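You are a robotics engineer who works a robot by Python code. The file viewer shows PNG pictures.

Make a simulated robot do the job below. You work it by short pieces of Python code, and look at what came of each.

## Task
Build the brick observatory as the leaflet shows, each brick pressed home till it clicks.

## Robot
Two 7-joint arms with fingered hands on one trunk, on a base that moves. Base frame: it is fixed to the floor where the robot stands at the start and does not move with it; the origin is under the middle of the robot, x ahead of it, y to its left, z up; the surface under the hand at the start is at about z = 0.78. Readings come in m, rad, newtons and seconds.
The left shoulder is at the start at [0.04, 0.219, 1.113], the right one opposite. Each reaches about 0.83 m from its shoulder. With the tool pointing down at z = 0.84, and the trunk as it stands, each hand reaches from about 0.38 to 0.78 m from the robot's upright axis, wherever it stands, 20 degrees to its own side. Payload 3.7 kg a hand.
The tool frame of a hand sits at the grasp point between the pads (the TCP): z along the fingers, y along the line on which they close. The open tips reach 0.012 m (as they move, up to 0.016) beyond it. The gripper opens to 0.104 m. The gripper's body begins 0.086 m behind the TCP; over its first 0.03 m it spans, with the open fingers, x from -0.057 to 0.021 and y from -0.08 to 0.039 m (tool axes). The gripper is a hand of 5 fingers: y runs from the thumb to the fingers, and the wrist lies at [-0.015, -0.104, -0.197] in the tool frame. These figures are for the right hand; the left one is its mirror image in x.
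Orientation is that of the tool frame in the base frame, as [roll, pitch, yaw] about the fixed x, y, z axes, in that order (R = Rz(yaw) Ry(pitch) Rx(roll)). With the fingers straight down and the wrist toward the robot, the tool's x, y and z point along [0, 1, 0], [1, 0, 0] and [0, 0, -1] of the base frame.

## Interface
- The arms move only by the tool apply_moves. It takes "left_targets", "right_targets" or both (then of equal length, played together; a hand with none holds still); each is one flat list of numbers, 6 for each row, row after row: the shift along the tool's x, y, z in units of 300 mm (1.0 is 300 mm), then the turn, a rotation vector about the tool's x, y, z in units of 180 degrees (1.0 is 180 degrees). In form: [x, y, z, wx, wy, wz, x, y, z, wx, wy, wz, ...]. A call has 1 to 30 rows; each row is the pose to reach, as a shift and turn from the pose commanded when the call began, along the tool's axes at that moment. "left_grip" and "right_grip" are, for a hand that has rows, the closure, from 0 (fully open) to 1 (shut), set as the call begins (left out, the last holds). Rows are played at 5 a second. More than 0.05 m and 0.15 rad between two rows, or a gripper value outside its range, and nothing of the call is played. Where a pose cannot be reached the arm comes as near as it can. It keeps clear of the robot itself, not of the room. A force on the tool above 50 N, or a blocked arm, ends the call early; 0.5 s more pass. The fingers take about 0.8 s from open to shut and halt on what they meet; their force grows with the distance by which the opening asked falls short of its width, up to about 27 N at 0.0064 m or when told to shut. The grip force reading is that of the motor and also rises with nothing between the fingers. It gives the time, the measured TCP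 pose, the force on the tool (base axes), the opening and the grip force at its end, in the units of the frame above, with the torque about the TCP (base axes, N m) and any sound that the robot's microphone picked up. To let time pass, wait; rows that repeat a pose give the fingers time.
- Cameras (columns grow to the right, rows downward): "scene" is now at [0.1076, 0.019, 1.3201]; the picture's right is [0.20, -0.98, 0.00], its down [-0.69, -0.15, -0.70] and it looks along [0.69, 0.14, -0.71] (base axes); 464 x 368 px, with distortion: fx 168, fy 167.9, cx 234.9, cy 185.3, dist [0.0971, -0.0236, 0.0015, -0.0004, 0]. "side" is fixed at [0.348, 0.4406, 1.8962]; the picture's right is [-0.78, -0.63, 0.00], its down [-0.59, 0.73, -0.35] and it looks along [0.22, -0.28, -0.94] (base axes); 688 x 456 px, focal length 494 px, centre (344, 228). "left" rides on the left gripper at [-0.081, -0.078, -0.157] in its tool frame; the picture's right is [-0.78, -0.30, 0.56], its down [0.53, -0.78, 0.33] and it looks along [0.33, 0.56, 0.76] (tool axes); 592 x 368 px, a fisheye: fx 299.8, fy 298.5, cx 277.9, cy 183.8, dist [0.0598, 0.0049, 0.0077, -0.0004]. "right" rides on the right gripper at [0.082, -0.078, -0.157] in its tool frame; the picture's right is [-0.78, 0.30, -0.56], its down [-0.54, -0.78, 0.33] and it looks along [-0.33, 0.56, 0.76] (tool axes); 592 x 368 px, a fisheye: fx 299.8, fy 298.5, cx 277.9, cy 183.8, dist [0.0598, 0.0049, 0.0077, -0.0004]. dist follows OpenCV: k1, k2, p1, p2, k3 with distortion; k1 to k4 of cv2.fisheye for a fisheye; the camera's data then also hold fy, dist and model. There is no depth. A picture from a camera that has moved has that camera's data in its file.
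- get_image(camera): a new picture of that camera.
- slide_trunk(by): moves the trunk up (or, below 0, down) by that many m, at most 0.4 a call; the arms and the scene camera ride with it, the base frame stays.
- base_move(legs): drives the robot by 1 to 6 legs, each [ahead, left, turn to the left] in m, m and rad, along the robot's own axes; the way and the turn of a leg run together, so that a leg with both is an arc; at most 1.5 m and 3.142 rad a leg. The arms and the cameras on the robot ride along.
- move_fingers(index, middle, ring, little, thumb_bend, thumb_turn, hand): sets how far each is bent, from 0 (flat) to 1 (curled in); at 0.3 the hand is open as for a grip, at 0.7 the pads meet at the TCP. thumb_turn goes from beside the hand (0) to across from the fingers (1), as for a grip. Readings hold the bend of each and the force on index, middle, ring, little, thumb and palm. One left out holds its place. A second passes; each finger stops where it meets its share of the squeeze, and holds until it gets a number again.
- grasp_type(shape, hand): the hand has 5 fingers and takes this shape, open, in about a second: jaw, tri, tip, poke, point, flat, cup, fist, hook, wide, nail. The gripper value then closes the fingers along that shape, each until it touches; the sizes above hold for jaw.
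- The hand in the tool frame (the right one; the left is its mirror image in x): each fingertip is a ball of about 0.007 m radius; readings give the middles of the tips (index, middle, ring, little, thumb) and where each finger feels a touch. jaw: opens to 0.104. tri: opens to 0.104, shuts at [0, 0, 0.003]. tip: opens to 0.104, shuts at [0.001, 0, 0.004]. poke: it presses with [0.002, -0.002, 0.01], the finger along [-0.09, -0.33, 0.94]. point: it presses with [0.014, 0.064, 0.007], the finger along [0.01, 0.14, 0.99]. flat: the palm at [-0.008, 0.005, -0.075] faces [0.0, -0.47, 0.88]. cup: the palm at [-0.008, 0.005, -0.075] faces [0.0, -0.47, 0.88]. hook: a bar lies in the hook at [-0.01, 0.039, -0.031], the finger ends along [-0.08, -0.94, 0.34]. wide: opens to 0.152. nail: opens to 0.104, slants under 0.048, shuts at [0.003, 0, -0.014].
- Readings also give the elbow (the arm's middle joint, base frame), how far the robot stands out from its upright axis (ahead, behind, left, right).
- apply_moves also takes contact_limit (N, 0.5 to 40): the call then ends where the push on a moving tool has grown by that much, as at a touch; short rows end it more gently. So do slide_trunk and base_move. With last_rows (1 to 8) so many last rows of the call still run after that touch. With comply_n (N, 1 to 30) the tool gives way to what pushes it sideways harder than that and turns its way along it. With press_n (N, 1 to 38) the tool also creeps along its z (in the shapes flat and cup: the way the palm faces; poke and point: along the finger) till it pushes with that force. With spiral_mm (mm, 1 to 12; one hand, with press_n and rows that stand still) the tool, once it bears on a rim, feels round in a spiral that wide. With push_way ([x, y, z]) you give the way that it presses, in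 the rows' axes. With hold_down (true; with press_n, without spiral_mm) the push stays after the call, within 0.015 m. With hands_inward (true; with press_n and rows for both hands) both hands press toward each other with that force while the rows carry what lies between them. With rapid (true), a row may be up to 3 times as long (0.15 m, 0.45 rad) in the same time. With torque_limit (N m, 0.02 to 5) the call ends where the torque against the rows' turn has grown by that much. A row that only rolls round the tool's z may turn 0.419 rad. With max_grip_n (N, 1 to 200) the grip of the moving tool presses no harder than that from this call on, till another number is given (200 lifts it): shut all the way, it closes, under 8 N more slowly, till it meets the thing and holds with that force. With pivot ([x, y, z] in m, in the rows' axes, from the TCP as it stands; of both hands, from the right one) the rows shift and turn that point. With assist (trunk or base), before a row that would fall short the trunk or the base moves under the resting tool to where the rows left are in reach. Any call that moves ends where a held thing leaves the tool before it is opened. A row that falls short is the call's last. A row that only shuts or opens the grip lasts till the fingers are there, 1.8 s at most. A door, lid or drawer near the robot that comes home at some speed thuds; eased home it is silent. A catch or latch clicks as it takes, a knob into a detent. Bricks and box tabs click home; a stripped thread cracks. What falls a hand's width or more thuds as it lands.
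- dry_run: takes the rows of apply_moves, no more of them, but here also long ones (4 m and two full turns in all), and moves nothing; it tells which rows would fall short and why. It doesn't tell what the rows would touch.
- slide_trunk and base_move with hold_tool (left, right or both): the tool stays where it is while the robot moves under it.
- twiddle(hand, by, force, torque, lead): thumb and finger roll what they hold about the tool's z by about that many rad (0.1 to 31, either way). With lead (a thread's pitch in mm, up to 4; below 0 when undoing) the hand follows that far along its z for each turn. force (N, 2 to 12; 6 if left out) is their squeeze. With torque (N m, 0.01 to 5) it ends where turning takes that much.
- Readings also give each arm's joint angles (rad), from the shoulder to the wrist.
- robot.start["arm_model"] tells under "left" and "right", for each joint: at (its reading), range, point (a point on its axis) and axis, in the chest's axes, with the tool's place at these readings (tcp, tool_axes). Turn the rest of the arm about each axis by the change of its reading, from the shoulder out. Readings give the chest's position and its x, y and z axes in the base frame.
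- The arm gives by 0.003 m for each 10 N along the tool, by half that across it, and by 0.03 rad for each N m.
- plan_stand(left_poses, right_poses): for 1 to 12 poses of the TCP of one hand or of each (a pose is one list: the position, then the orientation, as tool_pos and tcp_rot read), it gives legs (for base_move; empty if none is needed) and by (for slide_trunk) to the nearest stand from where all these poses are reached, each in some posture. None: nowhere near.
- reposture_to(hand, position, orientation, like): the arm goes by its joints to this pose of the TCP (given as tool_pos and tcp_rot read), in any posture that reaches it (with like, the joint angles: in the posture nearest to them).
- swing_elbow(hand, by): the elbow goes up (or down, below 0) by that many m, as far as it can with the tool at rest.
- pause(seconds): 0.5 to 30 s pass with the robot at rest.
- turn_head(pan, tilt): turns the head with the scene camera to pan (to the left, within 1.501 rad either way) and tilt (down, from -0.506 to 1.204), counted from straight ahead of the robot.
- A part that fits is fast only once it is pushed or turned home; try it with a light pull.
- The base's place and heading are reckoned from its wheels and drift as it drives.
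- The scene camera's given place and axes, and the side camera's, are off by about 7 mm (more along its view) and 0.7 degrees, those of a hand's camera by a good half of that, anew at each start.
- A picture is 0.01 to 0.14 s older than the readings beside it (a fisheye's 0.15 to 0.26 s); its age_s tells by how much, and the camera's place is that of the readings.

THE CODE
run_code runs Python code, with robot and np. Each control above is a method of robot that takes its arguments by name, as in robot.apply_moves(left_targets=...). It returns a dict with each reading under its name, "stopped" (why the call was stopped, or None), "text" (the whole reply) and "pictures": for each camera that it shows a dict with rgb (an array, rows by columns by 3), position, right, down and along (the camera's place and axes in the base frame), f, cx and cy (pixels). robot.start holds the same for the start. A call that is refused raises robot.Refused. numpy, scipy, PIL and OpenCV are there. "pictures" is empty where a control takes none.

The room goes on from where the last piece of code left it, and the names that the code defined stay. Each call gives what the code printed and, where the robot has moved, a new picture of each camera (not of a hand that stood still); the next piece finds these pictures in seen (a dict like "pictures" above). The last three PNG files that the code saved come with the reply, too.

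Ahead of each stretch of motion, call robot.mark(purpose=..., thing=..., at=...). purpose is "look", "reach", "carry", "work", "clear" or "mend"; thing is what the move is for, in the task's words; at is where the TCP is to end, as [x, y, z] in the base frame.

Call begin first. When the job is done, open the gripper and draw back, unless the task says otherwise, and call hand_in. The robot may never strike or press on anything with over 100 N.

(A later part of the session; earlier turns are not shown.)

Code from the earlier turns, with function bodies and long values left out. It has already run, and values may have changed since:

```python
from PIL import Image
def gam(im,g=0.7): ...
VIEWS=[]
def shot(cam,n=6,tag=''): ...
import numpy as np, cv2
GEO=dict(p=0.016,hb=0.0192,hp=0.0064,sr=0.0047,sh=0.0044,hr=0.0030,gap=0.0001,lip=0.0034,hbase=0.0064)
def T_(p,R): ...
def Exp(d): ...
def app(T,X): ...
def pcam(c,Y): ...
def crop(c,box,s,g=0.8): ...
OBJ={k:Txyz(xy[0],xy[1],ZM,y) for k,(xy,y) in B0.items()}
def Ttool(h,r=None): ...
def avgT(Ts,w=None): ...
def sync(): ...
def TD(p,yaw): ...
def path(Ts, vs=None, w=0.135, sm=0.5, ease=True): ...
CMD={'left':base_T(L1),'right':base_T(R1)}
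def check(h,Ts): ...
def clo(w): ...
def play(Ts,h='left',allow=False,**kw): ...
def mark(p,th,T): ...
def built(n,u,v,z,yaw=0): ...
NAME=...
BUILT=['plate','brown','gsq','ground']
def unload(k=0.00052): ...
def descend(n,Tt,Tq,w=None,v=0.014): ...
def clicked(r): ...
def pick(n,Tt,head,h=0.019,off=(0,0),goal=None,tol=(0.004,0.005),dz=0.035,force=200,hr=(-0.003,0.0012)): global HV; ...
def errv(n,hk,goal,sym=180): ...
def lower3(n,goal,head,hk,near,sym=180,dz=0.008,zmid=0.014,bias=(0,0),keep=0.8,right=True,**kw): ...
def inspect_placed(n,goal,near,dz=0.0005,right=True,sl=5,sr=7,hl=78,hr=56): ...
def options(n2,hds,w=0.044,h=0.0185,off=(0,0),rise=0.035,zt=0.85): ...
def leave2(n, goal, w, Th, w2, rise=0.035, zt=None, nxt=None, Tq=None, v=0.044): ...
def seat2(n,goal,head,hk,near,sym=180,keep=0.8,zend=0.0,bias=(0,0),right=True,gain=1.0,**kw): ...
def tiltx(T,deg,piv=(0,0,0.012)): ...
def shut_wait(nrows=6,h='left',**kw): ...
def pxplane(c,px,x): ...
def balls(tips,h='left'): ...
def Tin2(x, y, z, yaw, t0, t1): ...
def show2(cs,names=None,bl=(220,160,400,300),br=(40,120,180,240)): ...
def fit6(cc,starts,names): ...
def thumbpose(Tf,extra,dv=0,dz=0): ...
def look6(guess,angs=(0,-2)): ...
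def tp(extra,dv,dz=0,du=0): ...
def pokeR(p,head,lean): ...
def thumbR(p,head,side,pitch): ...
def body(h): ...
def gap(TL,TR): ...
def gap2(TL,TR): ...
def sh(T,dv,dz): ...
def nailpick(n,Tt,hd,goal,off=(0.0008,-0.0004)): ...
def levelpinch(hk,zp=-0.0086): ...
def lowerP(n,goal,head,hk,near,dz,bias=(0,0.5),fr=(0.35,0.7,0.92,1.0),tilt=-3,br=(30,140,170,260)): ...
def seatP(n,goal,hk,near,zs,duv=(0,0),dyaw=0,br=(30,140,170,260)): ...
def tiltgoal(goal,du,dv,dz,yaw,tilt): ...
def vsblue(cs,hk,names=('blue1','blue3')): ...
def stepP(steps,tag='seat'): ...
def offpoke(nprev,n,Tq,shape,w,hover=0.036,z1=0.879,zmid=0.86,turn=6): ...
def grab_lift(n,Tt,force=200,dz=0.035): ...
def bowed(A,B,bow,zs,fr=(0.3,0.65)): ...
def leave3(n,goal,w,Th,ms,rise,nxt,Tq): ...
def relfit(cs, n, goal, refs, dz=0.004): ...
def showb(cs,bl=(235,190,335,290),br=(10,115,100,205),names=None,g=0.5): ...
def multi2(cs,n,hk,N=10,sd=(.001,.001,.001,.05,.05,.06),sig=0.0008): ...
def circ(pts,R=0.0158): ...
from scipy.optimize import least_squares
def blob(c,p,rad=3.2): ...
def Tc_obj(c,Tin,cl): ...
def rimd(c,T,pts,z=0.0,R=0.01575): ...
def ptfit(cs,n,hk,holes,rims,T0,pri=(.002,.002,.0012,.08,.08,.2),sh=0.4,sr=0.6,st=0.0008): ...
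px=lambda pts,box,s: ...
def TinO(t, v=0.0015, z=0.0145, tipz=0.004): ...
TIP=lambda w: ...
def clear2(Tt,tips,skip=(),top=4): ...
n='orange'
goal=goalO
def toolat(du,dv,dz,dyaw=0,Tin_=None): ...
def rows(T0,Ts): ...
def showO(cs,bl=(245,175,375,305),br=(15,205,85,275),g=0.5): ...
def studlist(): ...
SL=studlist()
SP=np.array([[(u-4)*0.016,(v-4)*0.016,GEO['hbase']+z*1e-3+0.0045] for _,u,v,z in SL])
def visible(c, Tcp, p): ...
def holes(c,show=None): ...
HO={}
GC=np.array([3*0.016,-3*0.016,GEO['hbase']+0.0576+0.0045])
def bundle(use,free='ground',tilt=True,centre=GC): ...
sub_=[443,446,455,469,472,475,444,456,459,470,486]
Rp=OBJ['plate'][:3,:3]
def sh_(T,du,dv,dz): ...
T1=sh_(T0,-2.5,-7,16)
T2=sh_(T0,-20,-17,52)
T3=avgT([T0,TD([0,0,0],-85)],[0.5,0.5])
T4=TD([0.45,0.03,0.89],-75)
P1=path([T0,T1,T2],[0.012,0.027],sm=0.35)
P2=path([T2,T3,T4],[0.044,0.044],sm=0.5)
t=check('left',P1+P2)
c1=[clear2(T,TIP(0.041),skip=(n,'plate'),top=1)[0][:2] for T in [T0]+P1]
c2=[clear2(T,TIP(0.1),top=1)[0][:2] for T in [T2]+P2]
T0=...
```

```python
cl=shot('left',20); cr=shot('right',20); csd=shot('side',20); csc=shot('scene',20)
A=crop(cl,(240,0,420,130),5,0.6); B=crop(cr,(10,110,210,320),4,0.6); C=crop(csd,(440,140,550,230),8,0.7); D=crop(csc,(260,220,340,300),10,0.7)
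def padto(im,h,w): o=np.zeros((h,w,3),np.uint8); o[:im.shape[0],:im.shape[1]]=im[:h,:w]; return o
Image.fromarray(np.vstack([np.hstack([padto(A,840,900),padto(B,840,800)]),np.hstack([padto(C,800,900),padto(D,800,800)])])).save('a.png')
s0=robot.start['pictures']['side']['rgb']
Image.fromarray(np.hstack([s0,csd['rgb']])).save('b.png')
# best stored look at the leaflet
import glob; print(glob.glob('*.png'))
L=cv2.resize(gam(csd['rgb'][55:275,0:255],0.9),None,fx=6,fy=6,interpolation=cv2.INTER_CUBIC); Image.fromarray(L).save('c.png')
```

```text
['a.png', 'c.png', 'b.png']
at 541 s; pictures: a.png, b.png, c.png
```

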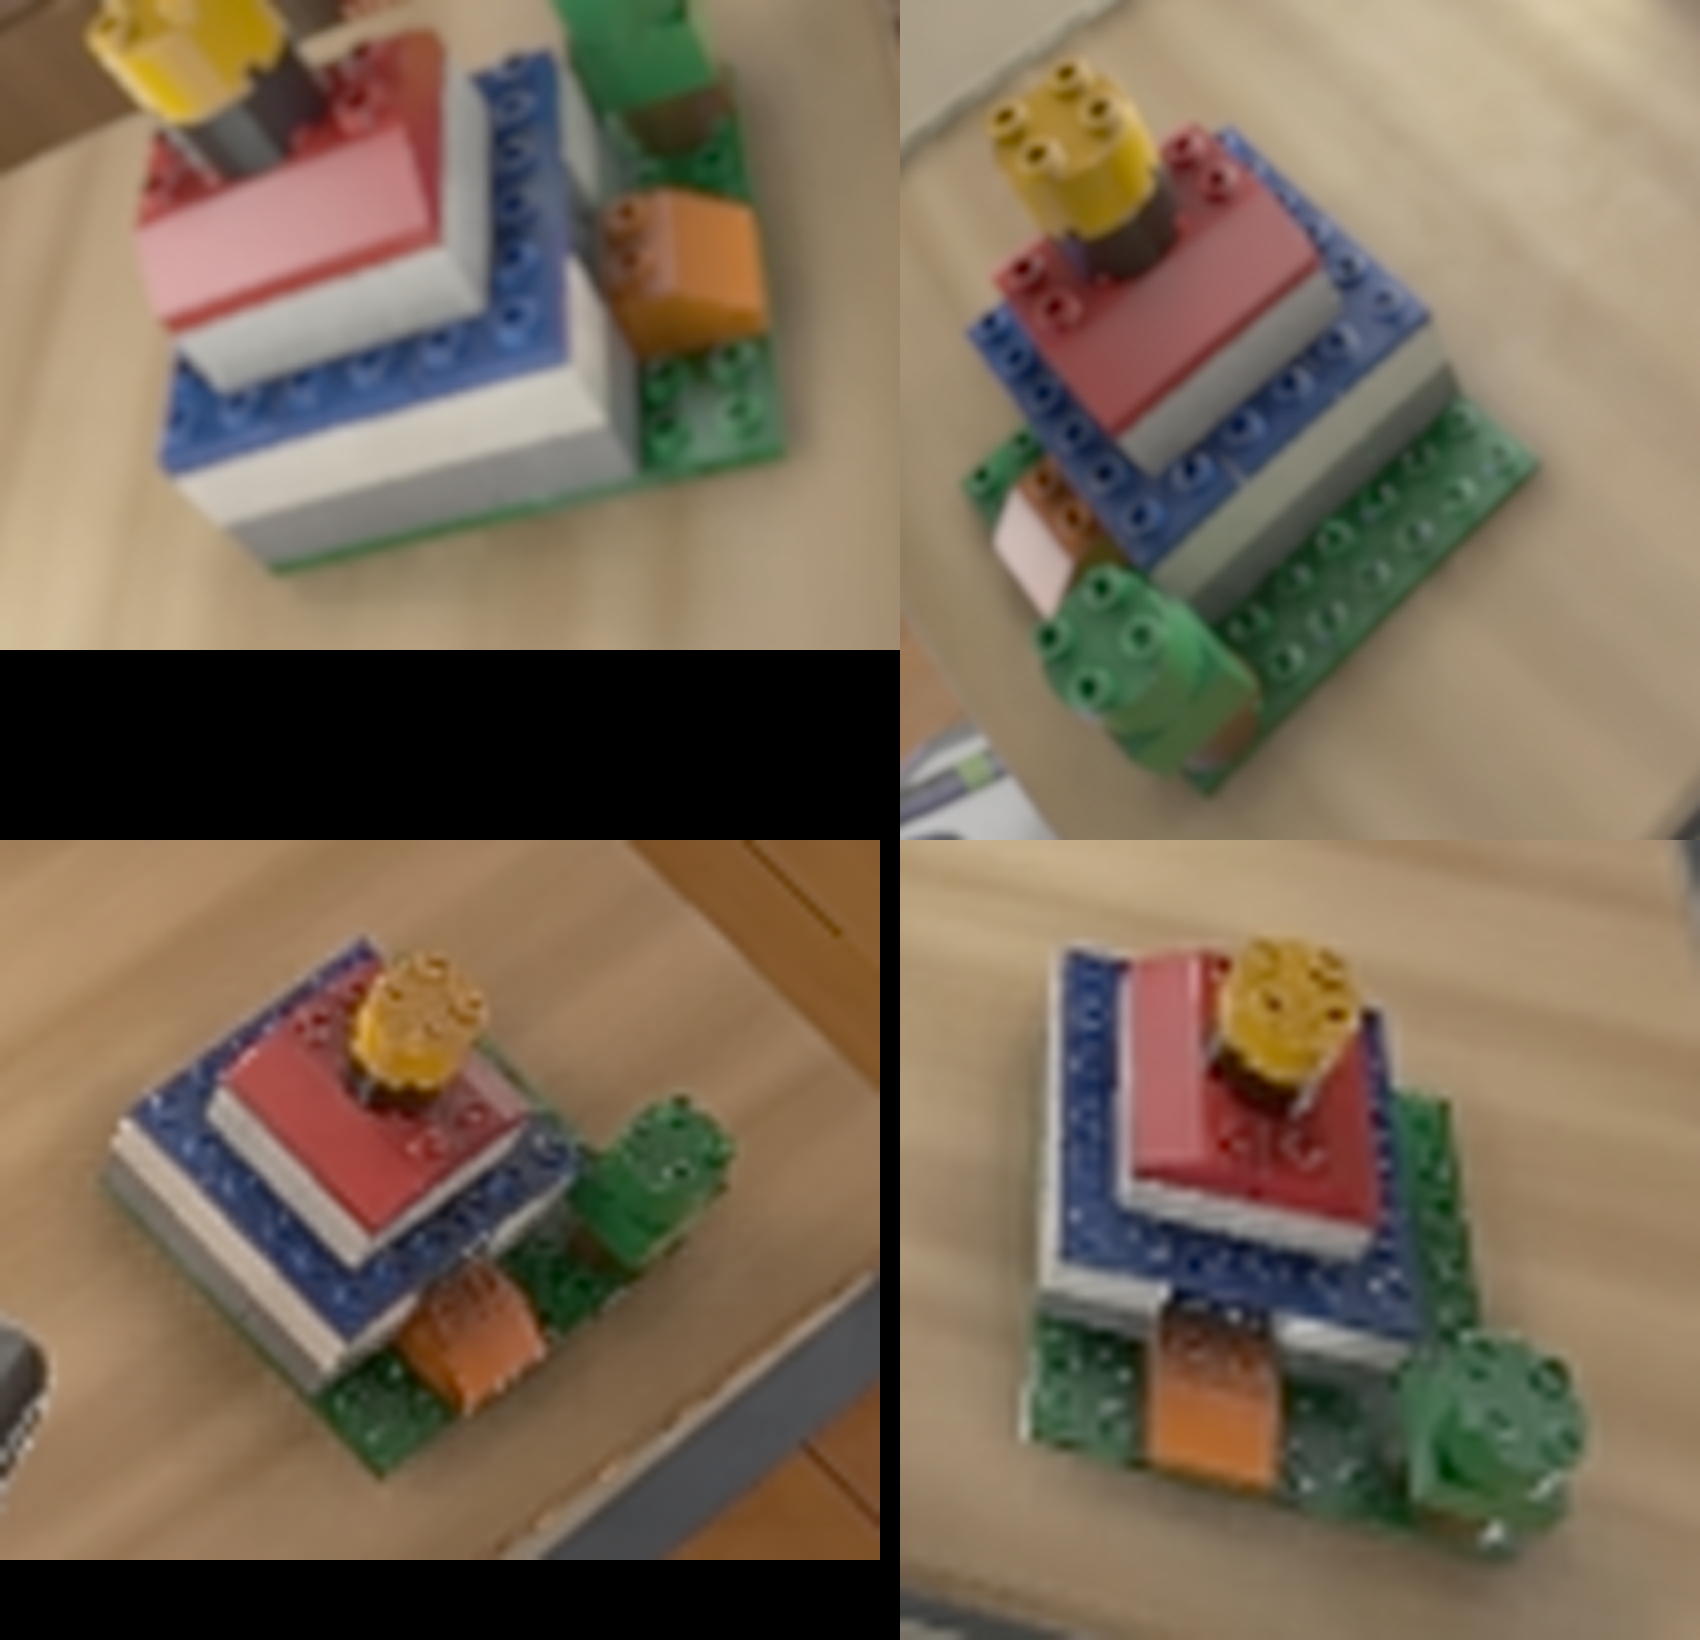

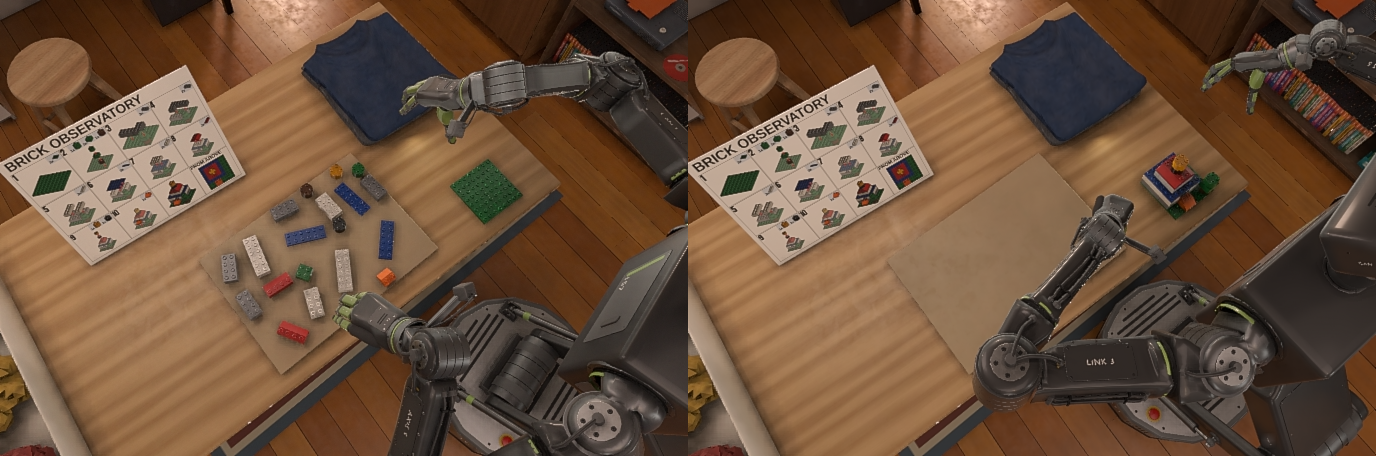

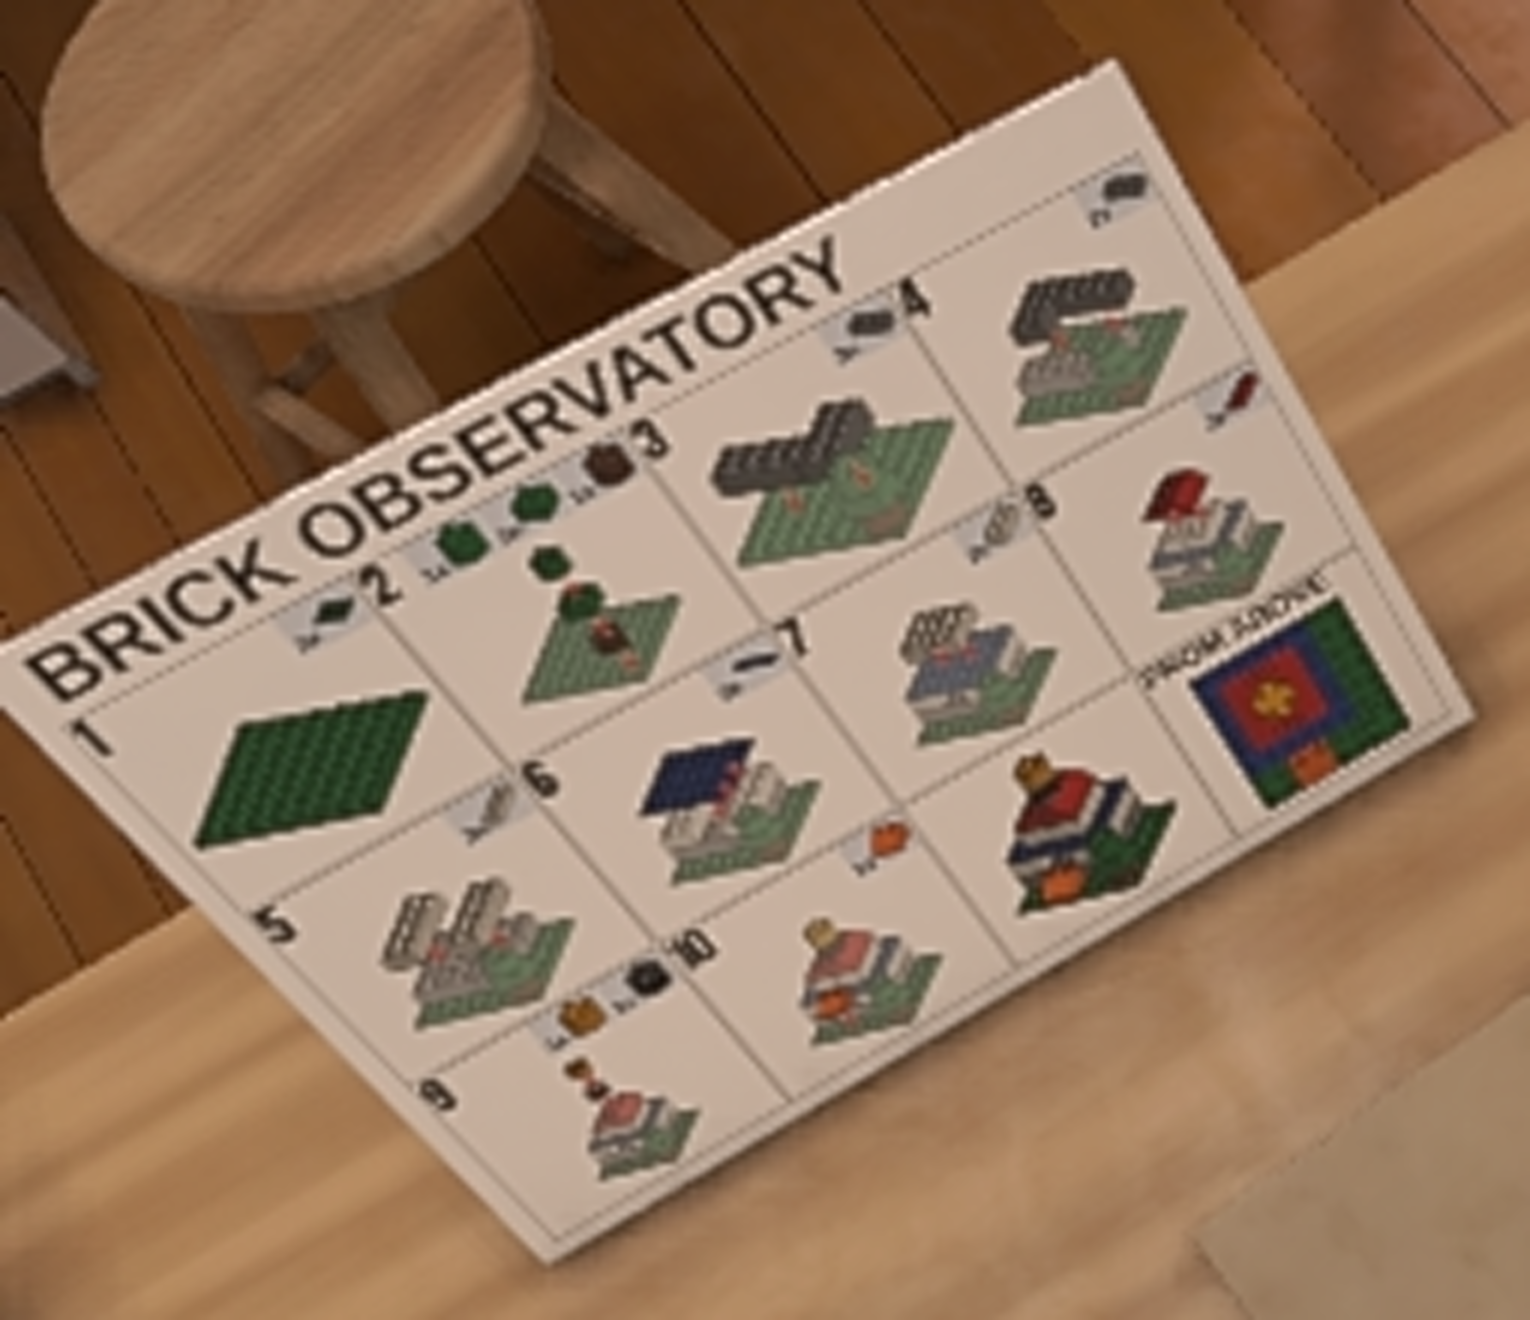

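Request:
hand_in()

```text
Handed in.
```

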